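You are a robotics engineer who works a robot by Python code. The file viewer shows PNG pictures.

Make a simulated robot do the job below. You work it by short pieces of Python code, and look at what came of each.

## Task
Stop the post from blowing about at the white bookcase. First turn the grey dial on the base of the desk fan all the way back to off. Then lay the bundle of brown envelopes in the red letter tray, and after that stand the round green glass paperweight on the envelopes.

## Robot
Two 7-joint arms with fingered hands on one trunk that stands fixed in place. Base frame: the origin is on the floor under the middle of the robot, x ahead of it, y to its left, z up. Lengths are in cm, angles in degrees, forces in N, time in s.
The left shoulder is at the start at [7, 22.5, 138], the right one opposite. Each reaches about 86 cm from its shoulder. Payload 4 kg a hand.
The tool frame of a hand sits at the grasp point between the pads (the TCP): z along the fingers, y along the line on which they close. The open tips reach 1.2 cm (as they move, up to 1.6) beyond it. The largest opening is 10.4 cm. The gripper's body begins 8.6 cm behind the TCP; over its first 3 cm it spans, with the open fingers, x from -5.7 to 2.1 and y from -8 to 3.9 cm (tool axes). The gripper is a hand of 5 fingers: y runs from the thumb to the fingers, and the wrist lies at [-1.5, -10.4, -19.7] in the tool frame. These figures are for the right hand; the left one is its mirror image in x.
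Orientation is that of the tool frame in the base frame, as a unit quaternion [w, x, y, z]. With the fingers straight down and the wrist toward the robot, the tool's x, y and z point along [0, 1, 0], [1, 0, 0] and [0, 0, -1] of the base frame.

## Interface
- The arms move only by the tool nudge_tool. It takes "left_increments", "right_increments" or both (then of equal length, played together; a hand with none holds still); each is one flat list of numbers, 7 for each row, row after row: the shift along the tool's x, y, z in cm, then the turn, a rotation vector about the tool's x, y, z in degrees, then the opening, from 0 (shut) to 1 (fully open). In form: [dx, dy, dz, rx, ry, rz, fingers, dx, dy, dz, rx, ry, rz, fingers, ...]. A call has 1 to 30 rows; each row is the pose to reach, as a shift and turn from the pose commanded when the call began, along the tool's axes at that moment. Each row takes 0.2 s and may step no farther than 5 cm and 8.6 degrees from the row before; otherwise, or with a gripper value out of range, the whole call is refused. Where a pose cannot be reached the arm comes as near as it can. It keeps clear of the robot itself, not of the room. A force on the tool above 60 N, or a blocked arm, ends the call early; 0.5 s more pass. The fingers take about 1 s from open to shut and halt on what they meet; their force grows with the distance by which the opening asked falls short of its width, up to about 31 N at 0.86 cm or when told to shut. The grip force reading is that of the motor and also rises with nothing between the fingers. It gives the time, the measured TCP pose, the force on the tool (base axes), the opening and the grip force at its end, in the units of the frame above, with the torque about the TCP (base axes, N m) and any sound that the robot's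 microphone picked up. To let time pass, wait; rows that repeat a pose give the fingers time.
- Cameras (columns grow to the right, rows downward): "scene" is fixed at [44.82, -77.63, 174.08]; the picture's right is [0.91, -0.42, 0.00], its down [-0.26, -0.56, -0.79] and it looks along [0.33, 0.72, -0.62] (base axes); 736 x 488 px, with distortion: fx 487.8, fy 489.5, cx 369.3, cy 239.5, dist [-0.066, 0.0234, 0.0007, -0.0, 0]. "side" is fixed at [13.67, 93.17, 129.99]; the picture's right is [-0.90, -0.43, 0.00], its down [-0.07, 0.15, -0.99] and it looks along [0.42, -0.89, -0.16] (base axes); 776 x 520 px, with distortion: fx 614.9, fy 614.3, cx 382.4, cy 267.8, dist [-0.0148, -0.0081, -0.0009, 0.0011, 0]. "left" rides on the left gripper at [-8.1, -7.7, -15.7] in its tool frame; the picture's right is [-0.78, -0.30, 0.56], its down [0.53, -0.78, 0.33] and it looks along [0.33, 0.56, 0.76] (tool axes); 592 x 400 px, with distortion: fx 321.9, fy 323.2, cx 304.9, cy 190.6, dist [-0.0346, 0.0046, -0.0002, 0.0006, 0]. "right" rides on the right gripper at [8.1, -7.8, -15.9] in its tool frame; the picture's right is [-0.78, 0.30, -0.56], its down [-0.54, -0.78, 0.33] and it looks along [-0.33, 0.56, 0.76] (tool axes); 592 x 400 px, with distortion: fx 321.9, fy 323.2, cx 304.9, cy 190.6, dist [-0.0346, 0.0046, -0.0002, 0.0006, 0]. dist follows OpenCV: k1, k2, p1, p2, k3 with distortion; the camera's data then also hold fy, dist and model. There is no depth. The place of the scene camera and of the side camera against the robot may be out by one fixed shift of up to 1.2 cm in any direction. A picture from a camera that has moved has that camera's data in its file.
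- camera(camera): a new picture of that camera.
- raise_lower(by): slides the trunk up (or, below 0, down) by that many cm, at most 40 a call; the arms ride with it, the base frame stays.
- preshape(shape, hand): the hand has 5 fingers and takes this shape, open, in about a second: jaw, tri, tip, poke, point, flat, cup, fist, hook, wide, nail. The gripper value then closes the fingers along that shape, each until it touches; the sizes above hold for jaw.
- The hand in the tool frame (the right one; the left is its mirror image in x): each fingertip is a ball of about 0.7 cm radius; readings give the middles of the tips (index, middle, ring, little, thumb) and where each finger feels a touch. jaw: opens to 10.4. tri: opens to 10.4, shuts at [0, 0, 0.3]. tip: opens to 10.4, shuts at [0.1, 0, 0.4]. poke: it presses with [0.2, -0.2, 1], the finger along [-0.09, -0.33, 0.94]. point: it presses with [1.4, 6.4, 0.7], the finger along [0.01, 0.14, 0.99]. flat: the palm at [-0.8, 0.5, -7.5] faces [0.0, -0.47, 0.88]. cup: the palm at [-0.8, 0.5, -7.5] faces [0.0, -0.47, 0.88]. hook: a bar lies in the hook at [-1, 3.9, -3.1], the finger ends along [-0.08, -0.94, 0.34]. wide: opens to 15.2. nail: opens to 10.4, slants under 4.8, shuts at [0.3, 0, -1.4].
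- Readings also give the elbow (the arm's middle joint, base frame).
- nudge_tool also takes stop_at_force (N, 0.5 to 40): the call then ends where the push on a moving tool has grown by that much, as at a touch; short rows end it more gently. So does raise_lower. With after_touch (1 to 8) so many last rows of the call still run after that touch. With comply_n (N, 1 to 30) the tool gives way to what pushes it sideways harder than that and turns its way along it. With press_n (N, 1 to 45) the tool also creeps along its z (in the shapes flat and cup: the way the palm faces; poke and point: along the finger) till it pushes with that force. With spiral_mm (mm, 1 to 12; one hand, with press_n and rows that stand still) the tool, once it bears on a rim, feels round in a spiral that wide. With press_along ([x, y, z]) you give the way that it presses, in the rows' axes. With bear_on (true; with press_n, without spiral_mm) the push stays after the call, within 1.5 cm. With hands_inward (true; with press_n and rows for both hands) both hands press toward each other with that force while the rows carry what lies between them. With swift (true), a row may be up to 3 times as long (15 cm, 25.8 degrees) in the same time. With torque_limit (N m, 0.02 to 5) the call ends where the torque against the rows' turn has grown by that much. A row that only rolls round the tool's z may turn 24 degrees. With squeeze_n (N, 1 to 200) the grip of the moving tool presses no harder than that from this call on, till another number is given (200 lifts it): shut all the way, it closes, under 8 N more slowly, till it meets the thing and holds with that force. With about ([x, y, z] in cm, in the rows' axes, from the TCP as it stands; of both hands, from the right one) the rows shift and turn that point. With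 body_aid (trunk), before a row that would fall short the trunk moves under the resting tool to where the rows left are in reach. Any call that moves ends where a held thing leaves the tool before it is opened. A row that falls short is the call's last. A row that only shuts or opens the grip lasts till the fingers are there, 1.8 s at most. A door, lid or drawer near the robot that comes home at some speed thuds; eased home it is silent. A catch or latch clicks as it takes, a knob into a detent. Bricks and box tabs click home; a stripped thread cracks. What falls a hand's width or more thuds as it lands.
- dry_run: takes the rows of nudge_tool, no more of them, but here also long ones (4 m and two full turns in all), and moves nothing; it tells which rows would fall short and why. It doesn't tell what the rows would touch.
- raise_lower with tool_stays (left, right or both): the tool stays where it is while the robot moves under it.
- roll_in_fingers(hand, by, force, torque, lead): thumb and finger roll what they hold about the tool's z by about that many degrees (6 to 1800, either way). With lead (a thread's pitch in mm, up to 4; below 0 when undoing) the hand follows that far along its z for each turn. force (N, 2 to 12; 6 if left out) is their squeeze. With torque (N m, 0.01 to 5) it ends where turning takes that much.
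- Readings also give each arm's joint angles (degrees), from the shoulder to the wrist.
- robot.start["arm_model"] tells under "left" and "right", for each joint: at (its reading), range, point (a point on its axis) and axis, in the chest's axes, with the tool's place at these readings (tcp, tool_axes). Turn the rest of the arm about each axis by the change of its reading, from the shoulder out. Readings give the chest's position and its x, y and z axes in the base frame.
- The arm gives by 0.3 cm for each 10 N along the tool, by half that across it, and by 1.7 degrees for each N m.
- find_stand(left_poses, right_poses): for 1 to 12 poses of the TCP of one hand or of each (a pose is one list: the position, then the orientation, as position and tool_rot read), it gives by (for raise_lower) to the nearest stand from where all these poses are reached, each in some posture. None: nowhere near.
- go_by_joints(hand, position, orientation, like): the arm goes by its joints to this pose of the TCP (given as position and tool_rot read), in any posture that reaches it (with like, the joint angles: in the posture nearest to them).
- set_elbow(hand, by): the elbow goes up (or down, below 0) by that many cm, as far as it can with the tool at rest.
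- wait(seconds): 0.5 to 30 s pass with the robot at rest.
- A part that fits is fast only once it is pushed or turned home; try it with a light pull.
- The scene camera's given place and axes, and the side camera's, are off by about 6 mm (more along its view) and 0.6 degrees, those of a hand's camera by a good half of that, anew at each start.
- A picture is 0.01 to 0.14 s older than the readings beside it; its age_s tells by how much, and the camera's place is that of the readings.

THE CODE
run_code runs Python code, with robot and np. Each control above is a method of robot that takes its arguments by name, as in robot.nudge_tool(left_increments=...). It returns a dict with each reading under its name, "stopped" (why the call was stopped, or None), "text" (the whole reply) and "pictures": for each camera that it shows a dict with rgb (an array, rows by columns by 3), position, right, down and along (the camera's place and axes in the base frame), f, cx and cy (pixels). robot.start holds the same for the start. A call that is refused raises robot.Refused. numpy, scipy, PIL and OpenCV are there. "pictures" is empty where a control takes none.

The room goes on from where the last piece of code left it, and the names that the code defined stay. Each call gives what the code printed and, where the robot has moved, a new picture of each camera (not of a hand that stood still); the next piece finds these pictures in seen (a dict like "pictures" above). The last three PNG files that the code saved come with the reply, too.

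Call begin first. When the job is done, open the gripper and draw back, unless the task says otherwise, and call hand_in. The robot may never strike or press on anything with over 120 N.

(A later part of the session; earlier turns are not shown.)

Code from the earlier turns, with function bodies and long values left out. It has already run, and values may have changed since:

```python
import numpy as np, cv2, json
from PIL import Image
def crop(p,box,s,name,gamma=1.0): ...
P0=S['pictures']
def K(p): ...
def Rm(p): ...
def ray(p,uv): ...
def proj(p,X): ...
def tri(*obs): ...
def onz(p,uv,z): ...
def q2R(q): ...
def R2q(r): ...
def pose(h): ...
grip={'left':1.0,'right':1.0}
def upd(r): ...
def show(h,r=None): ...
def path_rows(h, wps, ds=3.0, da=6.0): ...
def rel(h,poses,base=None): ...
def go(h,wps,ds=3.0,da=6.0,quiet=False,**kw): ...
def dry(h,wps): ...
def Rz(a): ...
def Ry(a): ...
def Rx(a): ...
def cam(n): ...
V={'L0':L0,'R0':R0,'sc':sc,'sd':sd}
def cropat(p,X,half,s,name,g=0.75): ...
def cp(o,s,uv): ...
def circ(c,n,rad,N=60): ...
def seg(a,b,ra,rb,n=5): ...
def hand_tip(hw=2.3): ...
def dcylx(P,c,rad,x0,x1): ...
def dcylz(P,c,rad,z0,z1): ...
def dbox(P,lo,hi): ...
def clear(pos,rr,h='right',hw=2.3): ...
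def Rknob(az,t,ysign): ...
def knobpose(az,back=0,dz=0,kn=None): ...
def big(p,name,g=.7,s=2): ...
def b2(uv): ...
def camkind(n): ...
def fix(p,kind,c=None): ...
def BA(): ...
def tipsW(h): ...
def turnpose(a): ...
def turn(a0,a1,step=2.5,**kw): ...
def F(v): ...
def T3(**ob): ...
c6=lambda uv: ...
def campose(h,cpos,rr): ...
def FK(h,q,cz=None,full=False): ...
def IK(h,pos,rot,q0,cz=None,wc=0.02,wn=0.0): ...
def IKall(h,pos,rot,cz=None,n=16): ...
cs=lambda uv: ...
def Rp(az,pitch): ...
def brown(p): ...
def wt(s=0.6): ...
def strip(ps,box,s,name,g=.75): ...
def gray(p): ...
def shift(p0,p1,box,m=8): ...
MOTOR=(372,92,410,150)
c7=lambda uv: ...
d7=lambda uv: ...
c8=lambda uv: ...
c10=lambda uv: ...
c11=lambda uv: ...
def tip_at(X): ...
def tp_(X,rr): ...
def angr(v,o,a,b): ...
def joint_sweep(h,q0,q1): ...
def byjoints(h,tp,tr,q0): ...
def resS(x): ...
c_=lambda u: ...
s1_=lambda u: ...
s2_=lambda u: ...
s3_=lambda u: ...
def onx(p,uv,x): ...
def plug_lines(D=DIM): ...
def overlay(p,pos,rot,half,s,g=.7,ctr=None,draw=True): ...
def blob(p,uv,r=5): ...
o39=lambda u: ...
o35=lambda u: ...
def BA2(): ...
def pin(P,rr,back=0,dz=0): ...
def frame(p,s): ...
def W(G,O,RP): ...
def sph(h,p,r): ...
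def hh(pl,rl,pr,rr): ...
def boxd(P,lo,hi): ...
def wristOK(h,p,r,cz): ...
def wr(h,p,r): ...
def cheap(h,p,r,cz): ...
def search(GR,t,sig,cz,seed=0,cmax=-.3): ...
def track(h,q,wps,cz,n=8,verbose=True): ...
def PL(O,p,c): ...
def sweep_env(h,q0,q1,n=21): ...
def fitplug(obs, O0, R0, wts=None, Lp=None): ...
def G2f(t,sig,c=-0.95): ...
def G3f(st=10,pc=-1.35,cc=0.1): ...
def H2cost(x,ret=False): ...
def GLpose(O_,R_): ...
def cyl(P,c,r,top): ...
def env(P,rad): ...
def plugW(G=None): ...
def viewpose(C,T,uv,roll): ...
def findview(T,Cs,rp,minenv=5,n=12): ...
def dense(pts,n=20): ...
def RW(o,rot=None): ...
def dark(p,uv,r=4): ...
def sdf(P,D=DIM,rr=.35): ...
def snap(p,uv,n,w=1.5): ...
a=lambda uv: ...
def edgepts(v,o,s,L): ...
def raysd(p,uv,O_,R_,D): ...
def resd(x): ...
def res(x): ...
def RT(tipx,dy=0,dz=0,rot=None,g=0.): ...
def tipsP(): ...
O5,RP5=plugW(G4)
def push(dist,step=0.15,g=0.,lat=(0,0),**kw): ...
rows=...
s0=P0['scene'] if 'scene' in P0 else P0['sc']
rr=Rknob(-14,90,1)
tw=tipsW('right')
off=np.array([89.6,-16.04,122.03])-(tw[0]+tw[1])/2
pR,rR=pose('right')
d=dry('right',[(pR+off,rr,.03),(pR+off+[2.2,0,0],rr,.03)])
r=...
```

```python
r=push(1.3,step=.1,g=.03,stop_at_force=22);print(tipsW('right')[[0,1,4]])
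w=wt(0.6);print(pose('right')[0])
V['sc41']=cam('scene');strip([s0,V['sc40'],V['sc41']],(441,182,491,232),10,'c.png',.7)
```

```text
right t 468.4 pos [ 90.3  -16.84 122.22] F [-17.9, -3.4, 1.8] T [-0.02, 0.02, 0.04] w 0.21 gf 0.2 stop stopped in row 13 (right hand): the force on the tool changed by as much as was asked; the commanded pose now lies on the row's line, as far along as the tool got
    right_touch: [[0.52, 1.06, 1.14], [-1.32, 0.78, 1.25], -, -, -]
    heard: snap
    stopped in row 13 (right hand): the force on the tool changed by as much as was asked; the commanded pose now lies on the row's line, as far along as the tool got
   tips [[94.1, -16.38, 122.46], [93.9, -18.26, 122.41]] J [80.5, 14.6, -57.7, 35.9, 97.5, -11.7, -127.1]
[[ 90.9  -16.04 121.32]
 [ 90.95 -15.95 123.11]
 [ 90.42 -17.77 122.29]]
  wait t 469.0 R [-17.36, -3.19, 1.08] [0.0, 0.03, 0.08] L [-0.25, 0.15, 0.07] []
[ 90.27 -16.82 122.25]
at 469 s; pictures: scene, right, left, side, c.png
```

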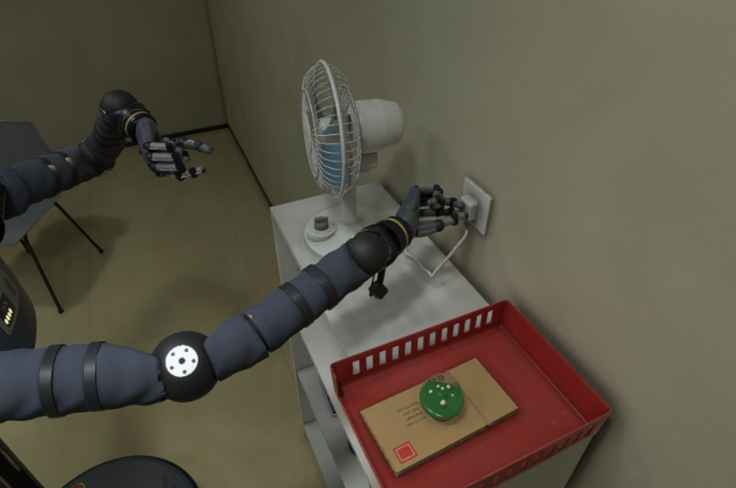

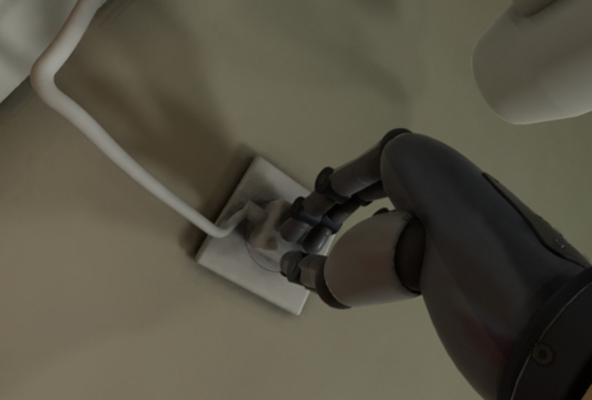

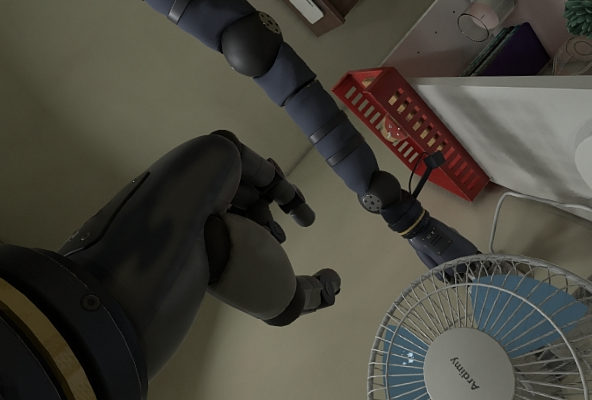

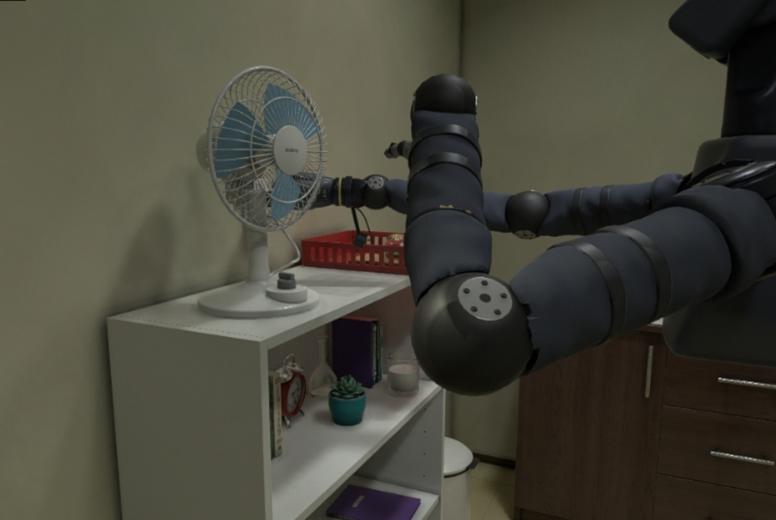

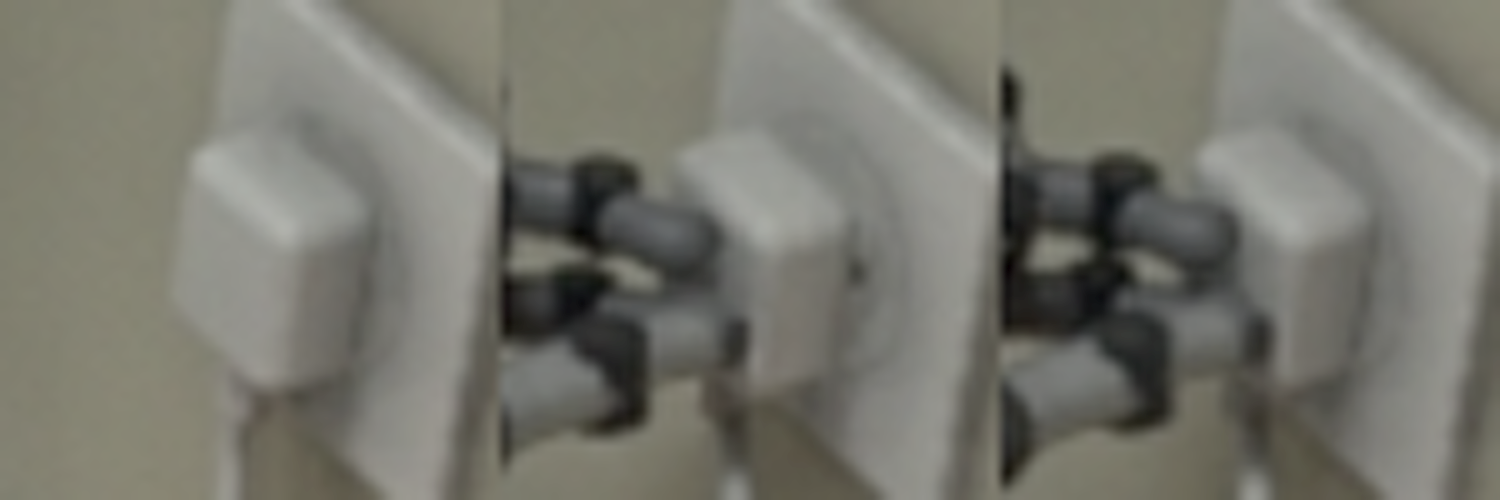

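```python
r=push(-4,step=.5,g=.03)
pR,rR=pose('right')
wp=[(np.array([74,-18.5,123.]),rR,.03),(np.array([60,-20,126.]),rR,.03)]
for p_,r_,g in wp: print(env(*sph('right',p_,r_)).round(1))
d=dry('right',wp)
if 'every row' in d['text']: r=go('right',wp,ds=2)
V['sc42']=cam('scene');V['sd42']=cam('side');w=wt(2.0);V['sc43']=cam('scene');V['sd43']=cam('side')
strip([V['sd16'],V['sd42'],V['sd43']],(190,55,340,325),3,'a.png');print('plug shift',shift(s0,V['sc43'],(455,192,482,225)),'fan',shift(V['sc16'],V['sc43'],MOTOR))
big(s0,'b.png');big(V['sc43'],'c.png')
```

```text
right t 470.9 pos [ 86.94 -16.6  121.82] F [0.0, -0.3, 0.5] T [0.0, 0.02, 0.03] w 0.42 gf 0.0 stop None
   tips [[90.75, -16.14, 122.04], [90.53, -18.03, 121.99]] J [75.2, 22.8, -56.6, 56.3, 51.2, -14.7, -79.1]
[ 8.2  9.6  6.5 19.5 16.5]
[13.8 20.2 15.6 24.9 24.9]
every row is in reach
right fingertips at the last pose, as now bent (base frame): [[60.6, -19.4, 125.2], [60.6, -19.3, 126.9], [54.4, -19.4, 128.7], [53.8, -19.4, 129.8], [60.1, -21.0, 126.1]]
right t 474.3 pos [ 59.94 -20.04 126.22] F [0.0, 0.0, 0.8] T [-0.03, -0.02, -0.01] w 0.42 gf 0.0 stop None
   err [-0.06 -0.04  0.22] 0.2 J [48.3, 50.2, -30.5, 127.8, 28.4, -50.0, -47.9] elbow [24.6, -46.95, 110.55]
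  wait t 476.3 R [0.0, 0.11, -0.07] [0.01, 0.0, -0.02] L [-0.04, 0.08, 0.04] []
plug shift [0. 0.] fan [0. 0.]
at 476 s; pictures: scene, right, left, side, a.png, b.png, c.png
```

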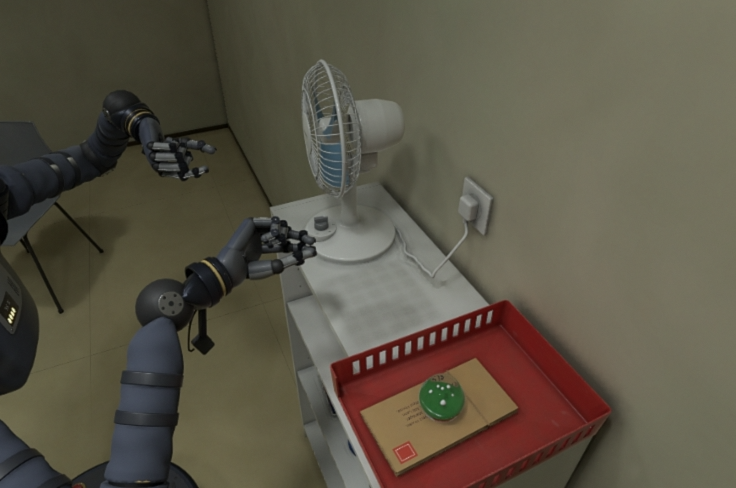

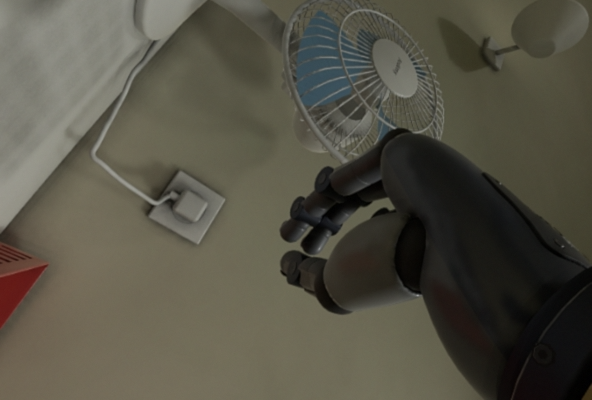

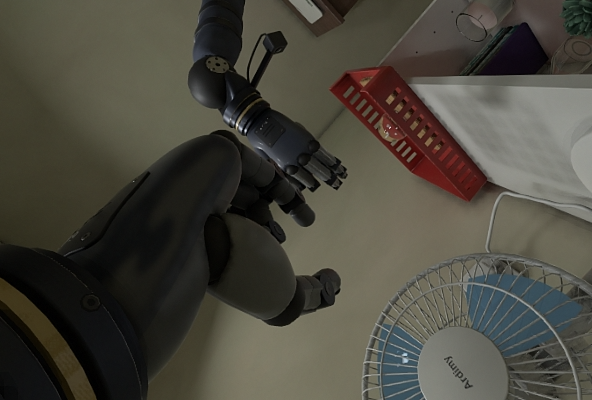

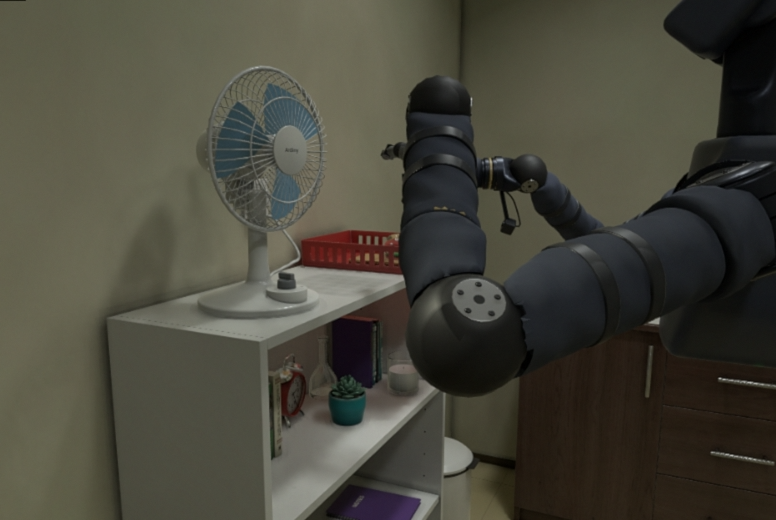

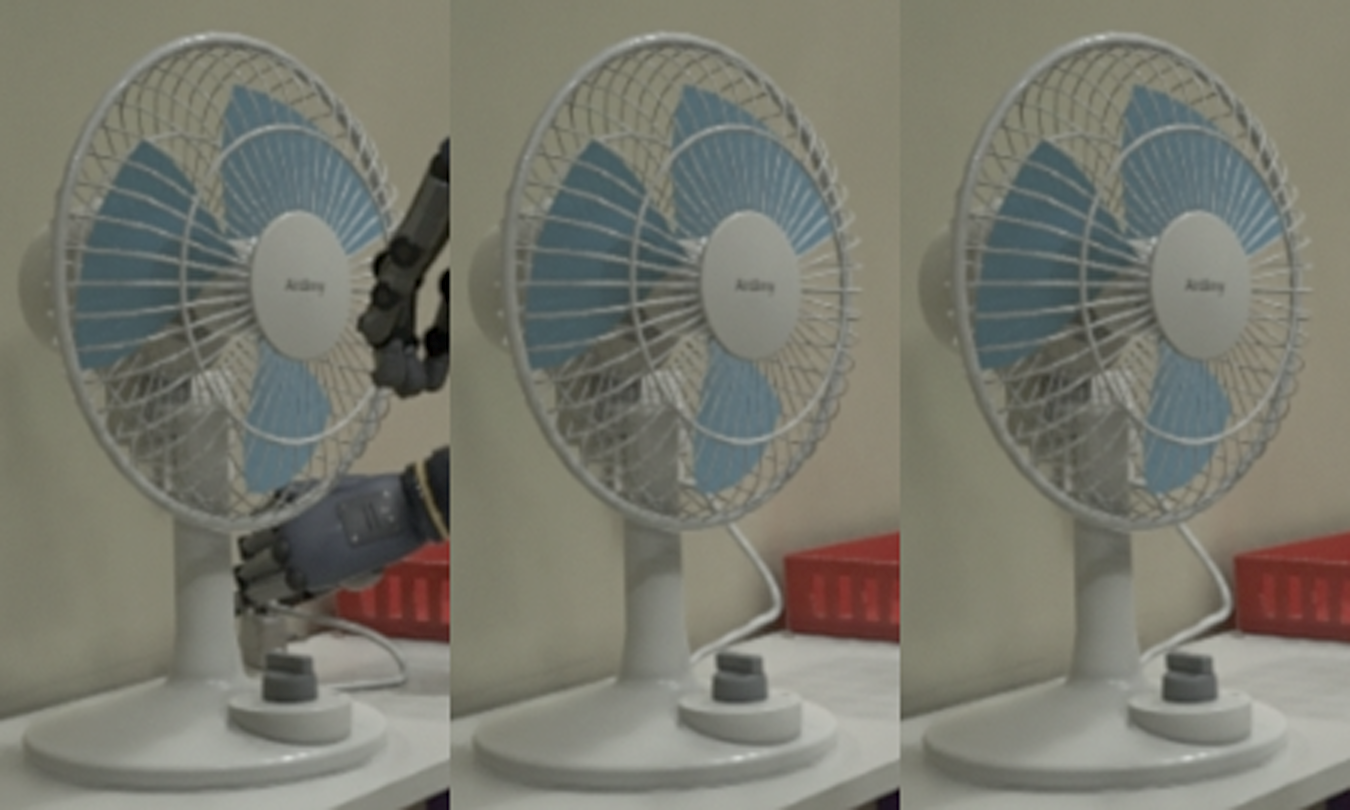

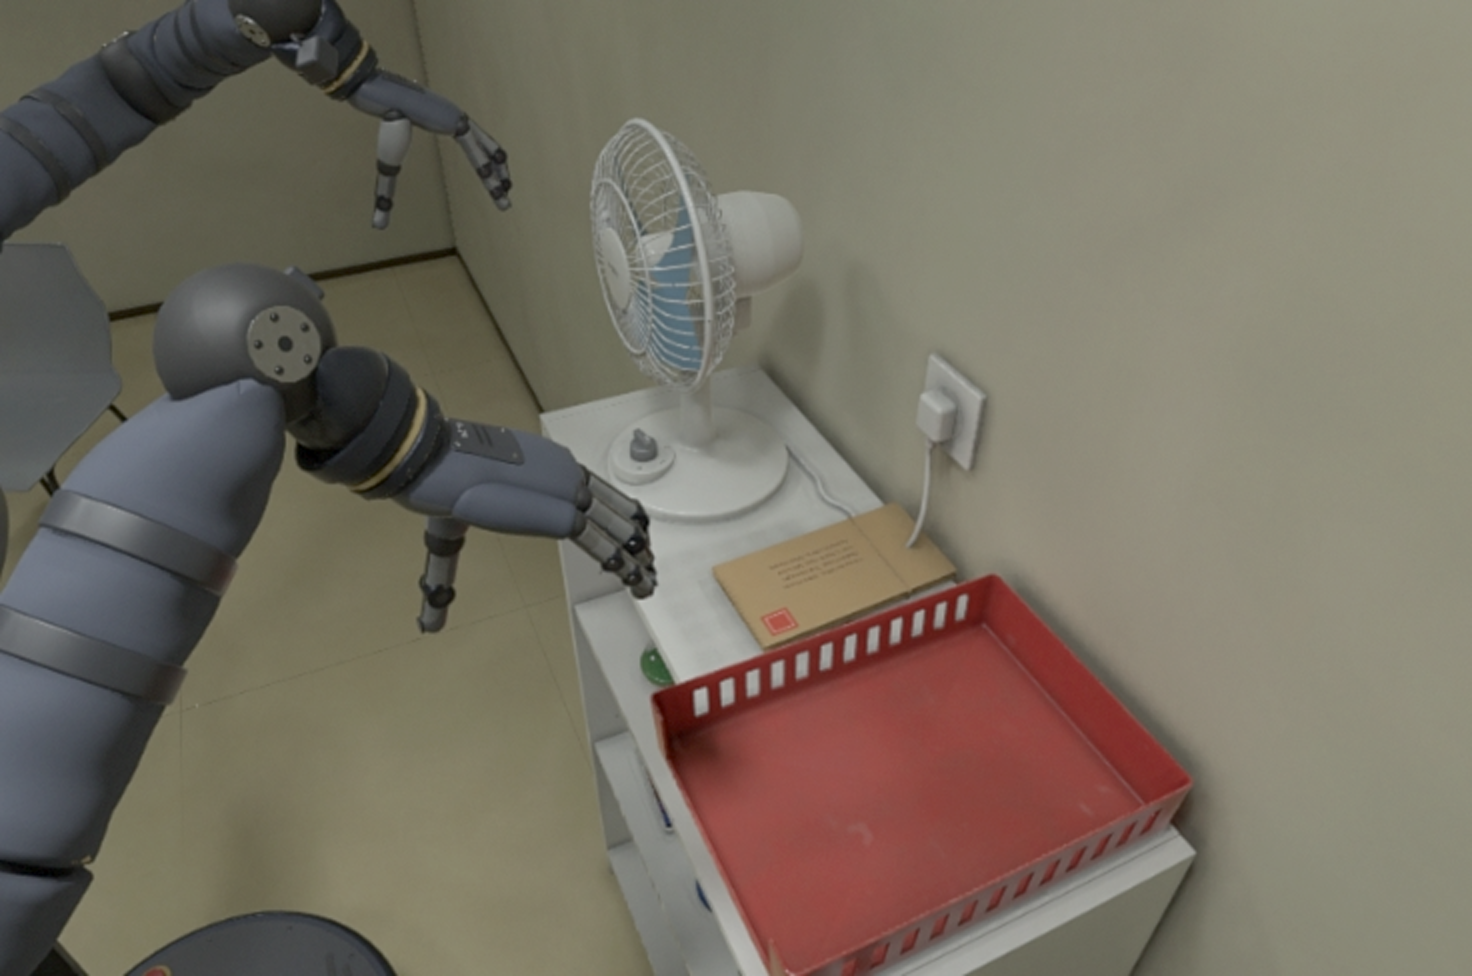

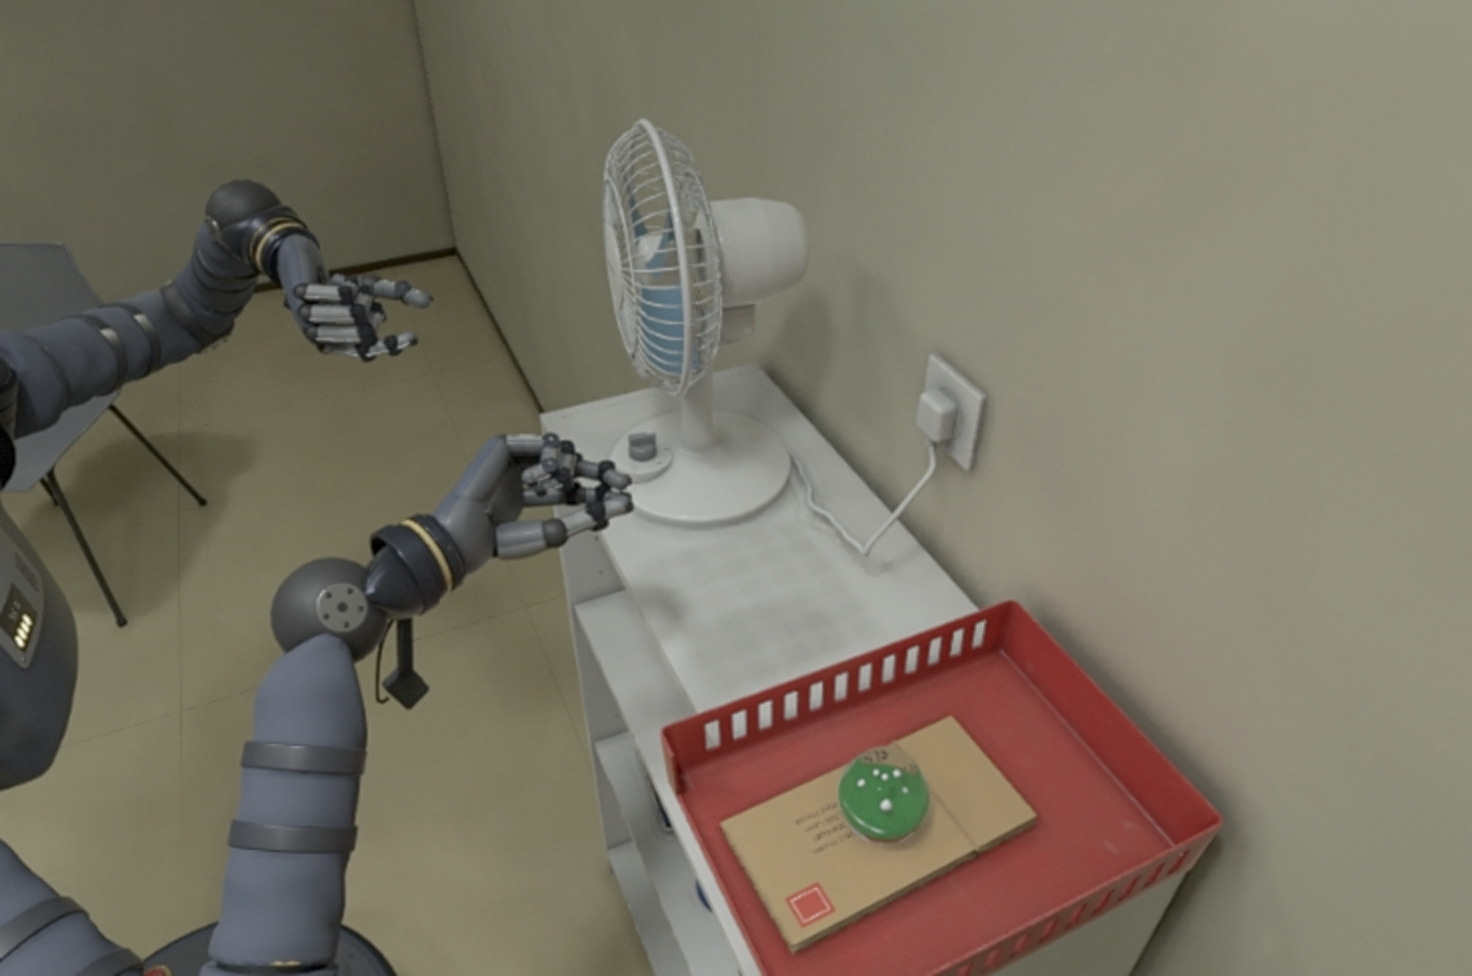

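```python
V['sc0']=s0
def traypts(v,pts): return np.array([onz(F(v),cp((0,0),2,u),111.3) for u in pts]).round(2)
T0=traypts('sc0',[(655,696),(996,576),(1191,781)]);T1=traypts('sc43',[(664,730),(1015,602),(1221,820)]);print(T0,T1,T1-T0)
rr=Rknob(0,42,1);top=np.array([74.5,-30.6,110.6])
wp=[(np.array([64,-24,126.]),Rknob(-5,60,1),.4),(top+[0,0,8],rr,.4),(top+[0,0,2.2],rr,.4)]
for p_,r_,g in wp+[(top,rr,.4),(top+[0,5.3,0],rr,.4)]: print(env(*sph('right',p_,r_)).round(1))
d=dry('right',wp+[(top,rr,.4),(top+[0,5.3,0],rr,.4)])
if 'every row' in d['text']:
    r=go('right',wp,ds=1.5,da=5)
    V['R70']=cam('right');V['sc44']=cam('scene');big(V['R70'],'a.png');cropat(V['sc44'],top,90,5,'b.png');print(tipsW('right'))
```

```text
[[ 59.51 -27.81 111.3 ]
 [ 93.23 -27.82 111.3 ]
 [ 93.29 -52.5  111.3 ]] [[ 58.95 -31.28 111.3 ]
 [ 92.76 -31.32 111.3 ]
 [ 92.83 -55.99 111.3 ]] [[-0.56 -3.47  0.  ]
 [-0.47 -3.5   0.  ]
 [-0.46 -3.49  0.  ]]
[15.3 20.1 14.8 20.4 26.6]
[20.4 12.6  6.3  8.9 25. ]
[21.9  6.8  0.6  5.1 22.8]
[22.7  4.6 -0.8  3.9 22.2]
[17.9  4.6  1.7  8.8 17.2]
every row is in reach
right fingertips at the last pose, as now bent (base frame): [[74.0, -24.5, 109.5], [75.3, -24.4, 110.7], [72.6, -26.0, 116.3], [73.0, -26.2, 117.5], [74.6, -26.2, 110.2]]
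right t 480.8 pos [ 74.51 -30.65 112.65] F [-0.7, -0.3, -0.3] T [-0.03, -0.03, -0.02] w 4.16 gf 0.0 stop None
   err [ 0.01 -0.05 -0.15] 0.4 J [72.4, 36.6, -36.6, 55.2, 87.8, -73.5, -98.7] elbow [33.59, -41.2, 117.07]
b.png origin 321 244 scale 5
[[ 74.1  -27.91 111.75]
 [ 75.37 -28.03 112.95]
 [ 72.66 -31.36 118.51]
 [ 73.06 -31.6  119.73]
 [ 74.78 -33.5  112.38]]
at 481 s; pictures: scene, right, side, a.png, b.png
```

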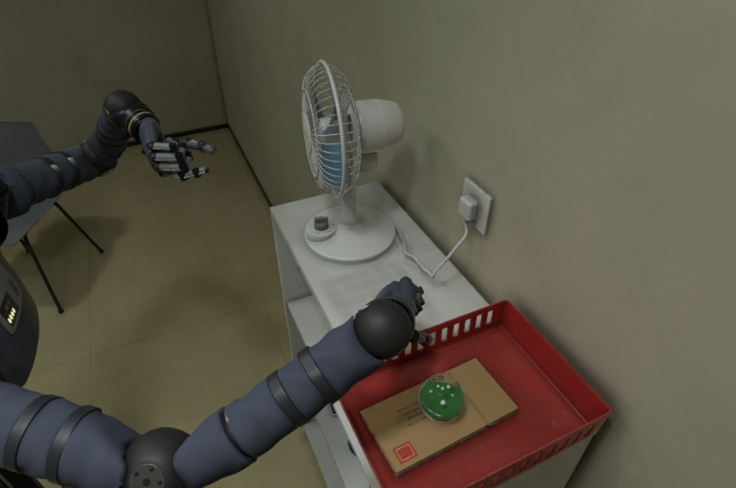

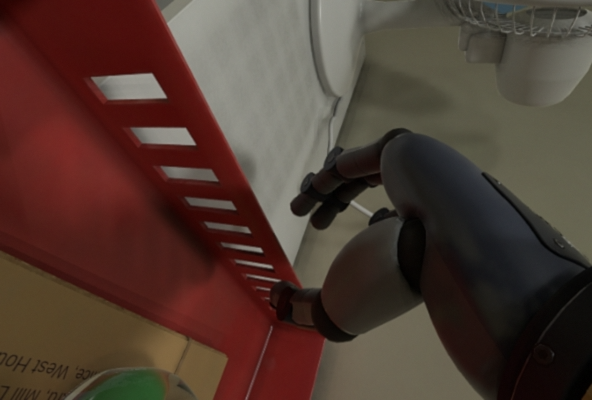

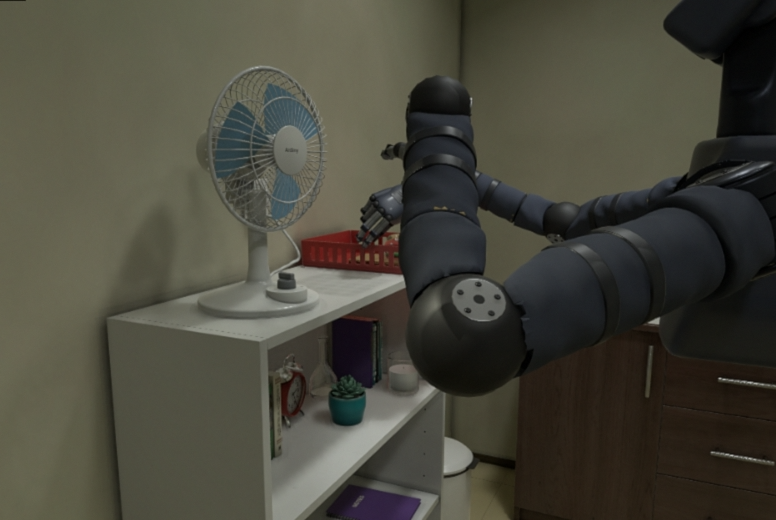

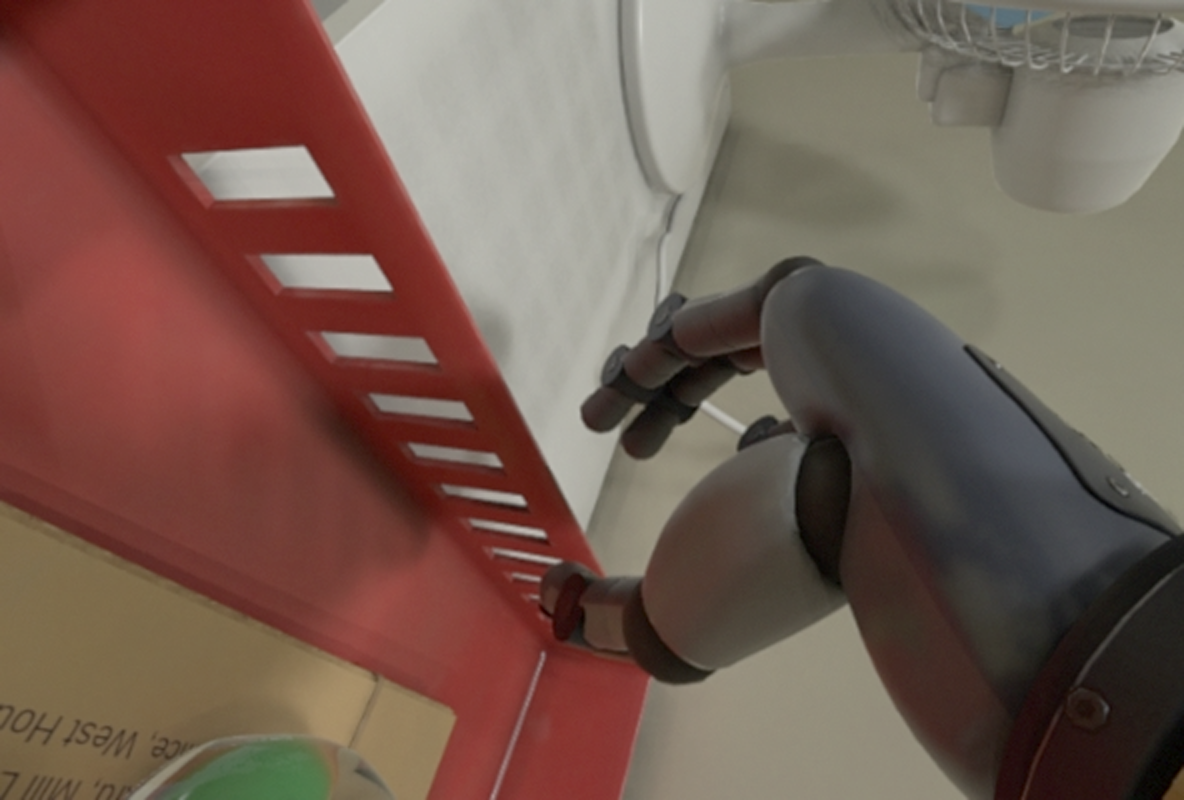

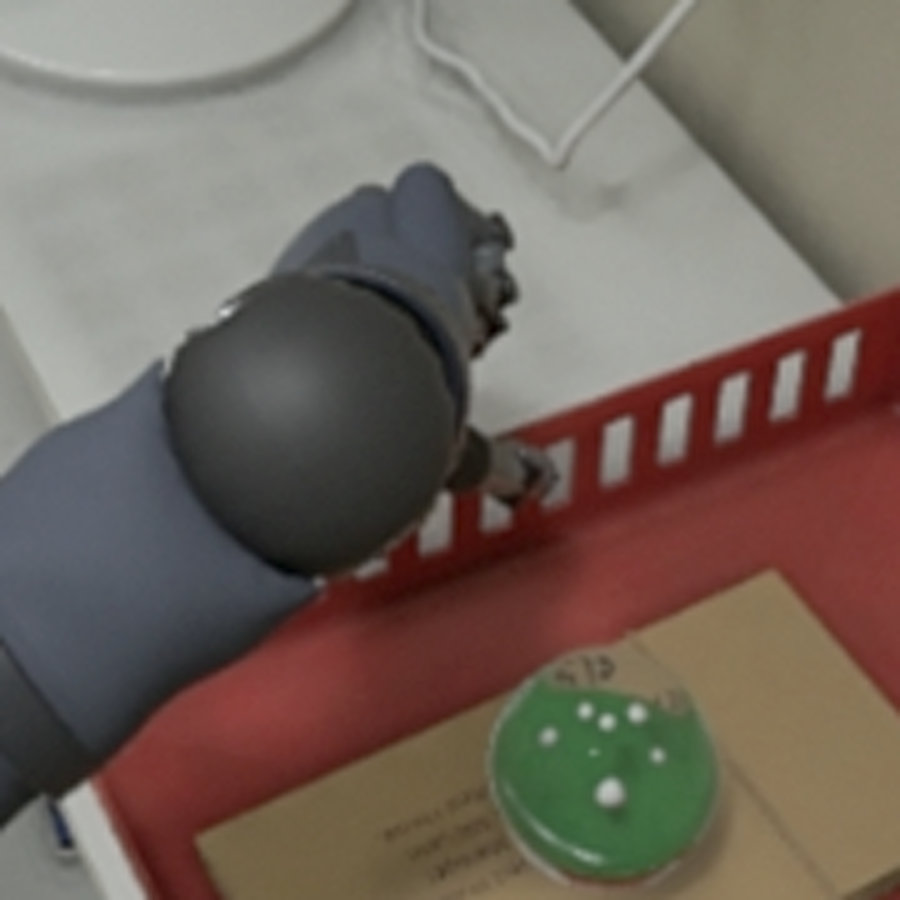

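```python
def slide(v,step=.15,g=.4,**kw):
    pR,rR=pose('right');v=np.array(v,float);n=int(np.ceil(np.linalg.norm(v)/step));rows=[]
    for i in range(1,n+1): rows+=list(rR.inv().apply(v*i/n))+[0,0,0,g]
    r=upd(robot.nudge_tool(right_increments=[float(x) for x in rows],**kw));show('right',r);return r
r=slide([0,.5,-2.0],step=.4,stop_at_force=3)
if not r['stopped']:
    r=slide([.2,2.9,0],step=.15,stop_at_force=15)
w=wt(0.5);V['sc45']=cam('scene')
BOXES=dict(backright=(590,392,622,424),backleft=(492,292,522,316),frontleft=(326,356,350,384),weight=(420,372,466,422))
for k,bx in BOXES.items(): print(k,shift(V['sc43'],V['sc45'],bx,m=26))
cropat(V['sc45'],[75,-40,108],160,3,'b.png')
```

```text
right t 482.4 pos [ 74.48 -30.19 110.63] F [0.3, 0.4, -0.4] T [-0.01, -0.02, -0.01] w 4.16 gf 0.0 stop None
right t 486.9 pos [ 74.67 -27.34 110.57] F [-1.1, -1.4, 0.9] T [-0.02, 0.01, -0.03] w 4.11 gf 0.0 stop None
    right_touch: [-, -, -, -, [-0.03, -2.17, 0.32]]
  wait t 487.4 R [-0.29, -1.41, 0.25] [0.06, -0.01, -0.01] L [0.01, 0.31, -0.03] []
backright [-7.5 -9. ]
backleft [-4.75 -6.  ]
frontleft [-21.25  10.25]
weight [-4.75 -8.25]
b.png origin 281 168 scale 3
at 487 s; pictures: scene, right, side, b.png
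```

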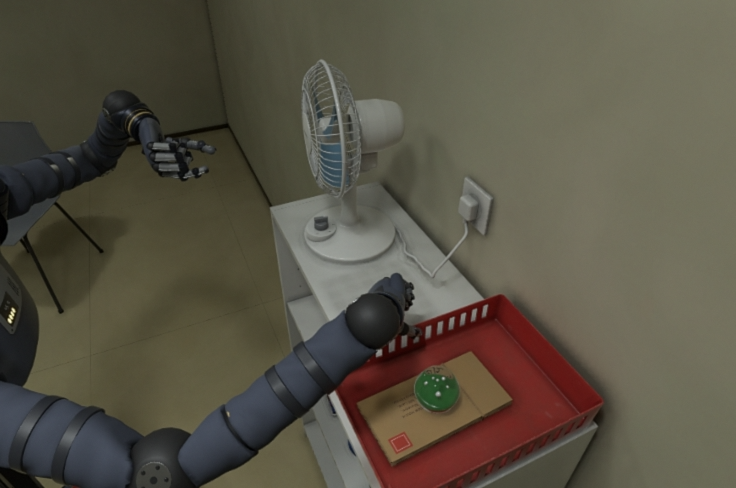

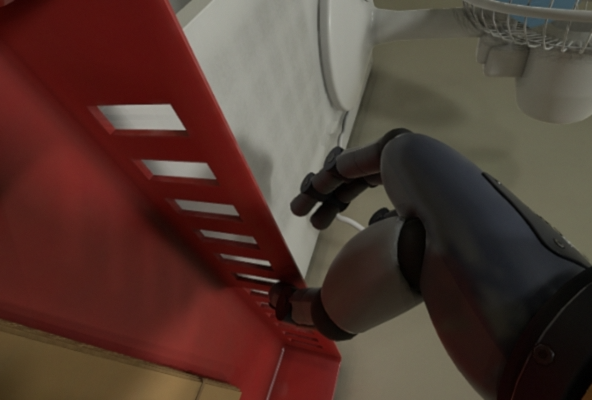

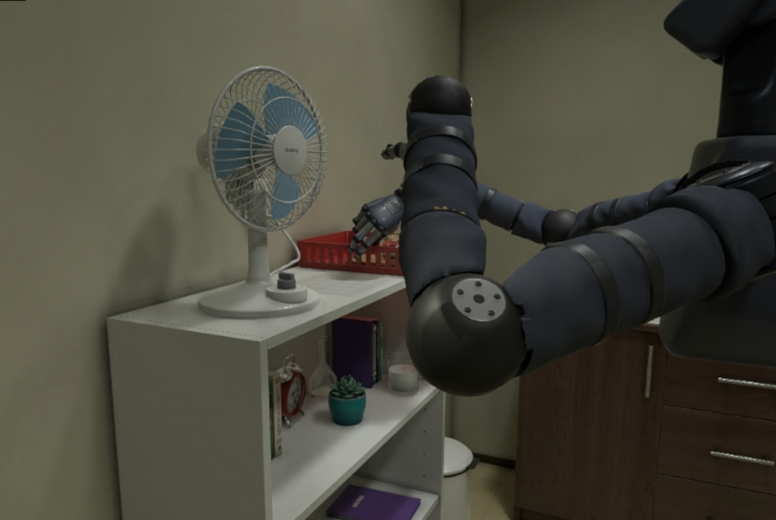

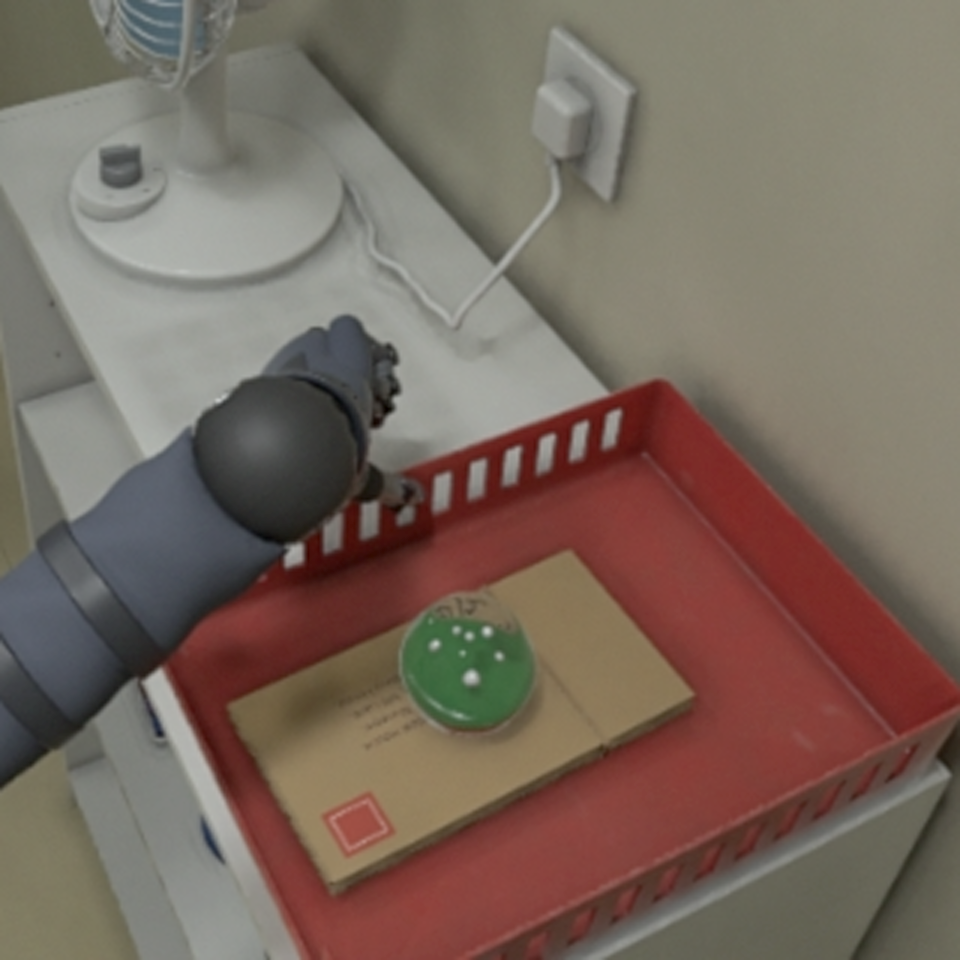

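```python
def traynow(v):
    out=[]
    for k,u in (('backleft',(1015,602)),('backright',(1221,820))):
        out.append(onz(F(v),np.array(cp((0,0),2,u))+shift(V['sc43'],V[v],BOXES[k],m=26),111.3))
    return np.array(out)
rem=(T0[1:]-traynow('sc45'));print(rem)
r=slide([min(.4,rem[:,0].mean()),rem[:,1].mean(),0],step=.15,stop_at_force=12)
r=slide([0,-1.2,0],step=.4)
r=slide([0,0,4],step=.8)
pR,rR=pose('right');wp=[(np.array([66,-25,121.]),rR,.6),(np.array([52,-26,128.]),rR,1.0)]
d=dry('right',wp)
if 'every row' in d['text']: r=go('right',wp,ds=2)
V['sc46']=cam('scene');print(T0[1:]-traynow('sc46'))
big(V['sc46'],'c.png')
```

```text
[[0.31 1.88 0.  ]
 [0.33 1.87 0.  ]]
right t 490.5 pos [ 74.93 -25.41 110.58] F [-0.4, -2.6, -0.6] T [-0.01, 0.03, 0.01] w 4.23 gf 0.0 stop None
    right_touch: [-, -, -, -, [0.03, -2.2, 0.3]]
right t 491.6 pos [ 74.91 -26.63 110.57] F [-0.2, -0.7, 0.1] T [0.03, 0.0, 0.05] w 4.23 gf 0.1 stop None
right t 492.9 pos [ 74.95 -26.47 114.65] F [0.6, 0.5, 0.0] T [-0.02, -0.01, -0.01] w 4.23 gf 0.1 stop None
every row is in reach
right fingertips at the last pose, as now bent (base frame): [[51.7, -23.4, 127.1], [52.9, -23.4, 128.3], [50.2, -26.8, 133.9], [50.6, -27.0, 135.0], [52.3, -29.0, 127.8]]
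right t 496.3 pos [ 52.04 -26.09 128.01] F [-0.8, 0.6, -0.1] T [-0.01, 0.0, 0.01] w 9.78 gf 0.1 stop None
   err [ 0.04 -0.09  0.01] 0.3 J [73.7, 58.7, -27.5, 107.6, 98.3, -84.8, -56.8] elbow [24.72, -50.27, 120.07]
[[0.03 0.13 0.  ]
 [0.14 0.03 0.  ]]
at 496 s; pictures: scene, right, side, c.png
```

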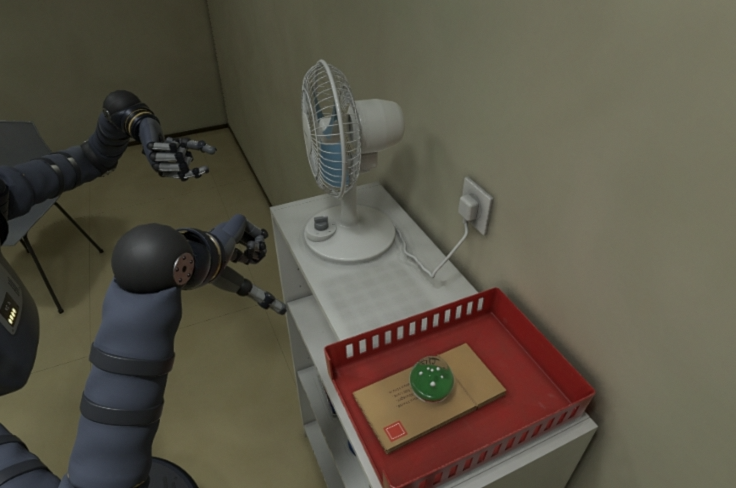

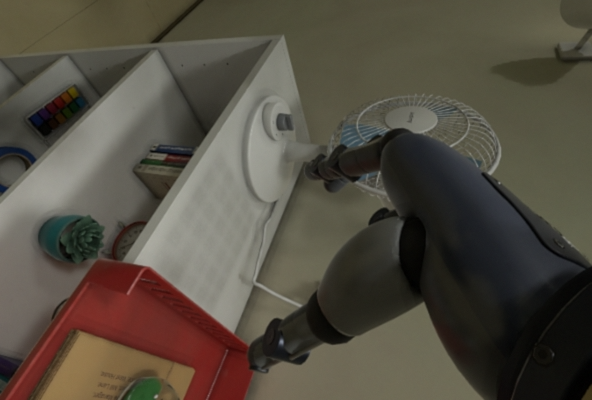

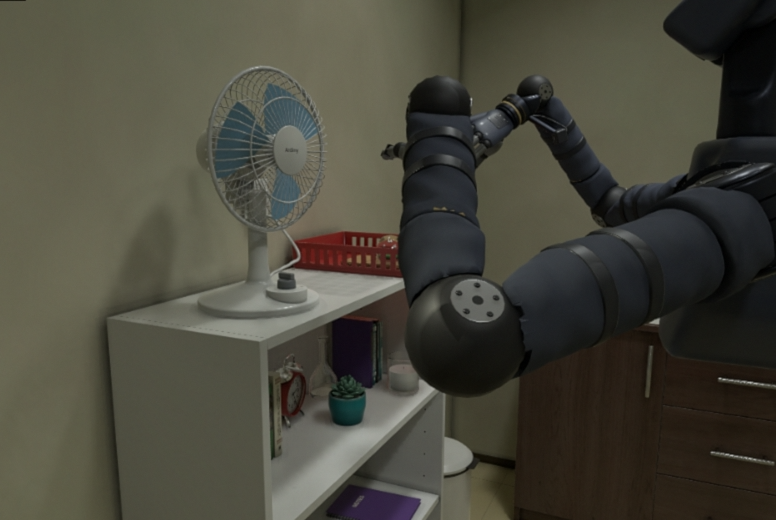

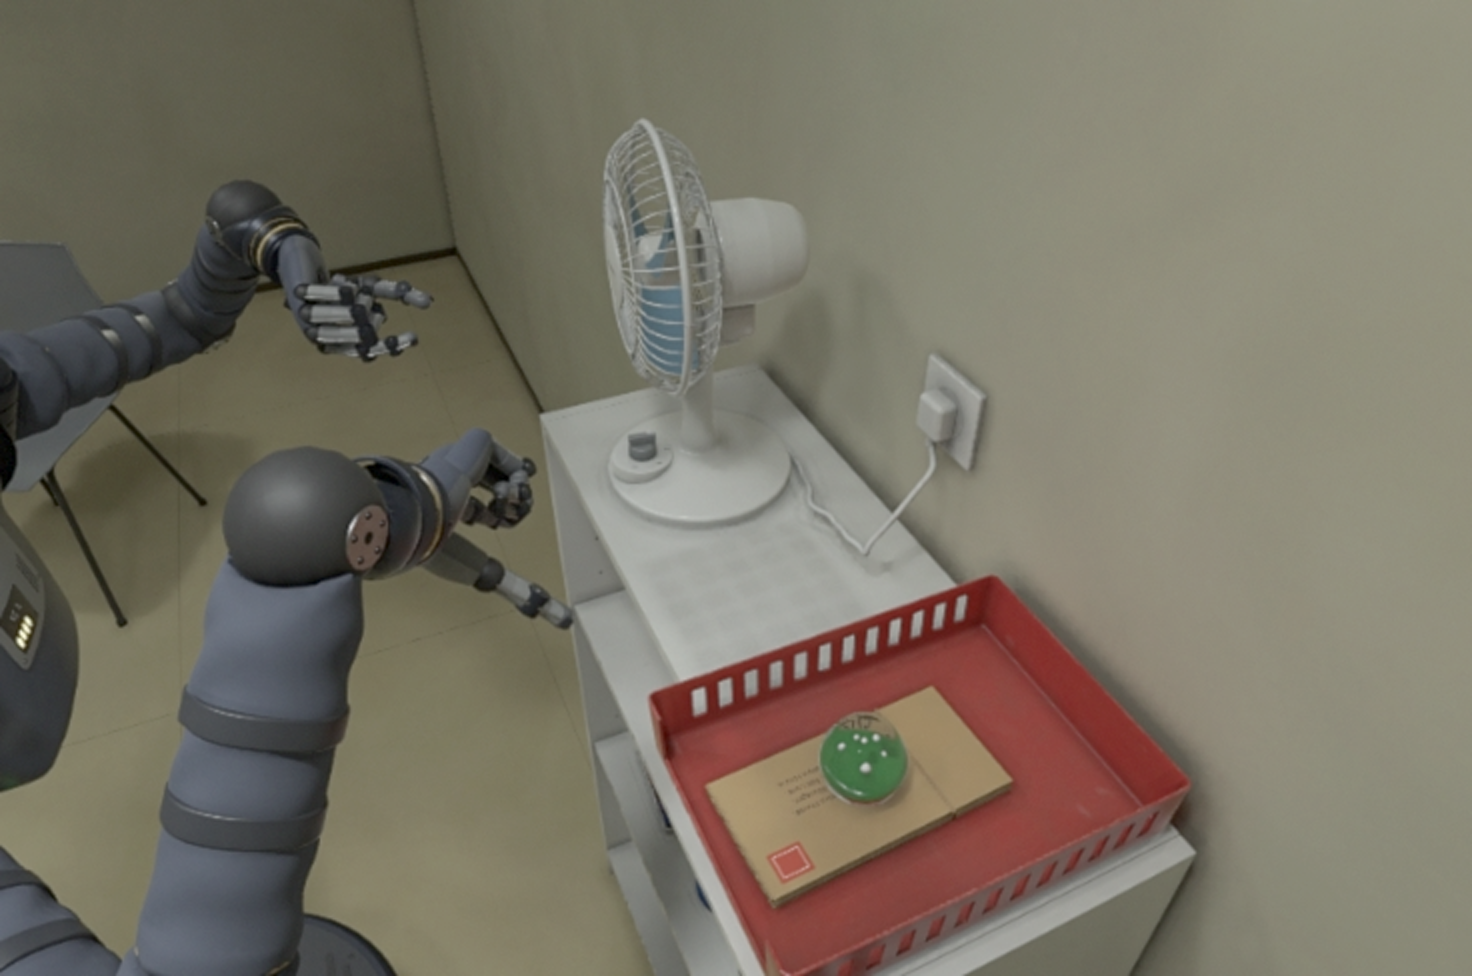

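```python
for h in ('right','left'):
    r=upd(robot.preshape(shape='jaw',hand=h));grip[h]=1.0
pL,rL=pose('left');wp=[(np.array([47,14,141.]),rL,1.0)]
d=dry('left',wp)
if 'every row' in d['text']: r=go('left',wp,ds=2.5)
pR,rR=pose('right');wp=[(np.array([46,-22,132.]),rR,1.0)]
d=dry('right',wp)
if 'every row' in d['text']: r=go('right',wp,ds=2.5)
V['sc47']=cam('scene');V['sd47']=cam('side');w=wt(5);V['sc48']=cam('scene');V['sd48']=cam('side');V['R71']=cam('right')
print('over 5 s: weight',shift(V['sc47'],V['sc48'],(408,354,456,404)),'envelopes',shift(V['sc47'],V['sc48'],(375,415,415,455)),'blades',shift(V['sd16'],V['sd48'],(215,100,265,180)),'plug vs start',shift(s0,V['sc48'],(455,192,482,225)))
print('shelf vs start',[shift(P0['side'],V['sd48'],b).tolist() for b in ((268,355,308,425),(306,335,335,400),(328,375,368,428),(335,320,380,380),(386,350,420,395),(335,485,420,515))])
strip([P0['side'],V['sd48']],(95,50,480,520),2,'a.png');strip([s0,V['sc48']],(295,200,350,250),10,'b.png');crop(V['sc48'],(260,40,620,488),2,'c.png',.75)
```

```text
every row is in reach
left fingertips at the last pose, as now bent (base frame): [[44.7, 9.2, 138.6], [44.6, 8.9, 140.2], [44.3, 8.7, 141.8], [42.8, 9.3, 143.4], [50.1, 18.6, 142.9]]
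left t 502.8 pos [ 46.99  14.04 140.87] F [0.7, -0.5, 0.2] T [-0.01, 0.02, 0.0] w 10.14 gf 0.0 stop None
   err [-0.01  0.04 -0.13] 0.0 J [79.6, 54.6, -26.0, 116.7, -70.6, 64.4, 80.0] elbow [26.64, 48.8, 121.78]
every row is in reach
right fingertips at the last pose, as now bent (base frame): [[45.8, -16.1, 131.4], [47.1, -16.1, 132.5], [48.1, -16.1, 133.9], [48.0, -16.5, 136.2], [46.2, -27.9, 131.9]]
right t 504.3 pos [ 45.96 -22.01 131.89] F [0.0, -0.3, 0.1] T [0.0, -0.02, 0.01] w 9.65 gf 0.1 stop None
   err [-0.04 -0.01 -0.11] 0.0 J [82.5, 56.5, -27.2, 115.8, 100.6, -89.7, -42.4] elbow [26.13, -49.5, 123.06]
  wait t 509.5 R [-0.02, -0.06, 0.09] [-0.01, 0.0, -0.01] L [-0.02, -0.02, 0.11] []
over 5 s: weight [0. 0.] envelopes [0. 0.] blades [0. 0.] plug vs start [ 0.   -0.25]
shelf vs start [[0.0, 0.0], [0.0, 0.0], [0.0, 0.0], [0.0, 0.0], [0.0, 0.0], [0.0, 0.0]]
at 510 s; pictures: scene, right, left, side, a.png, b.png, c.png
```

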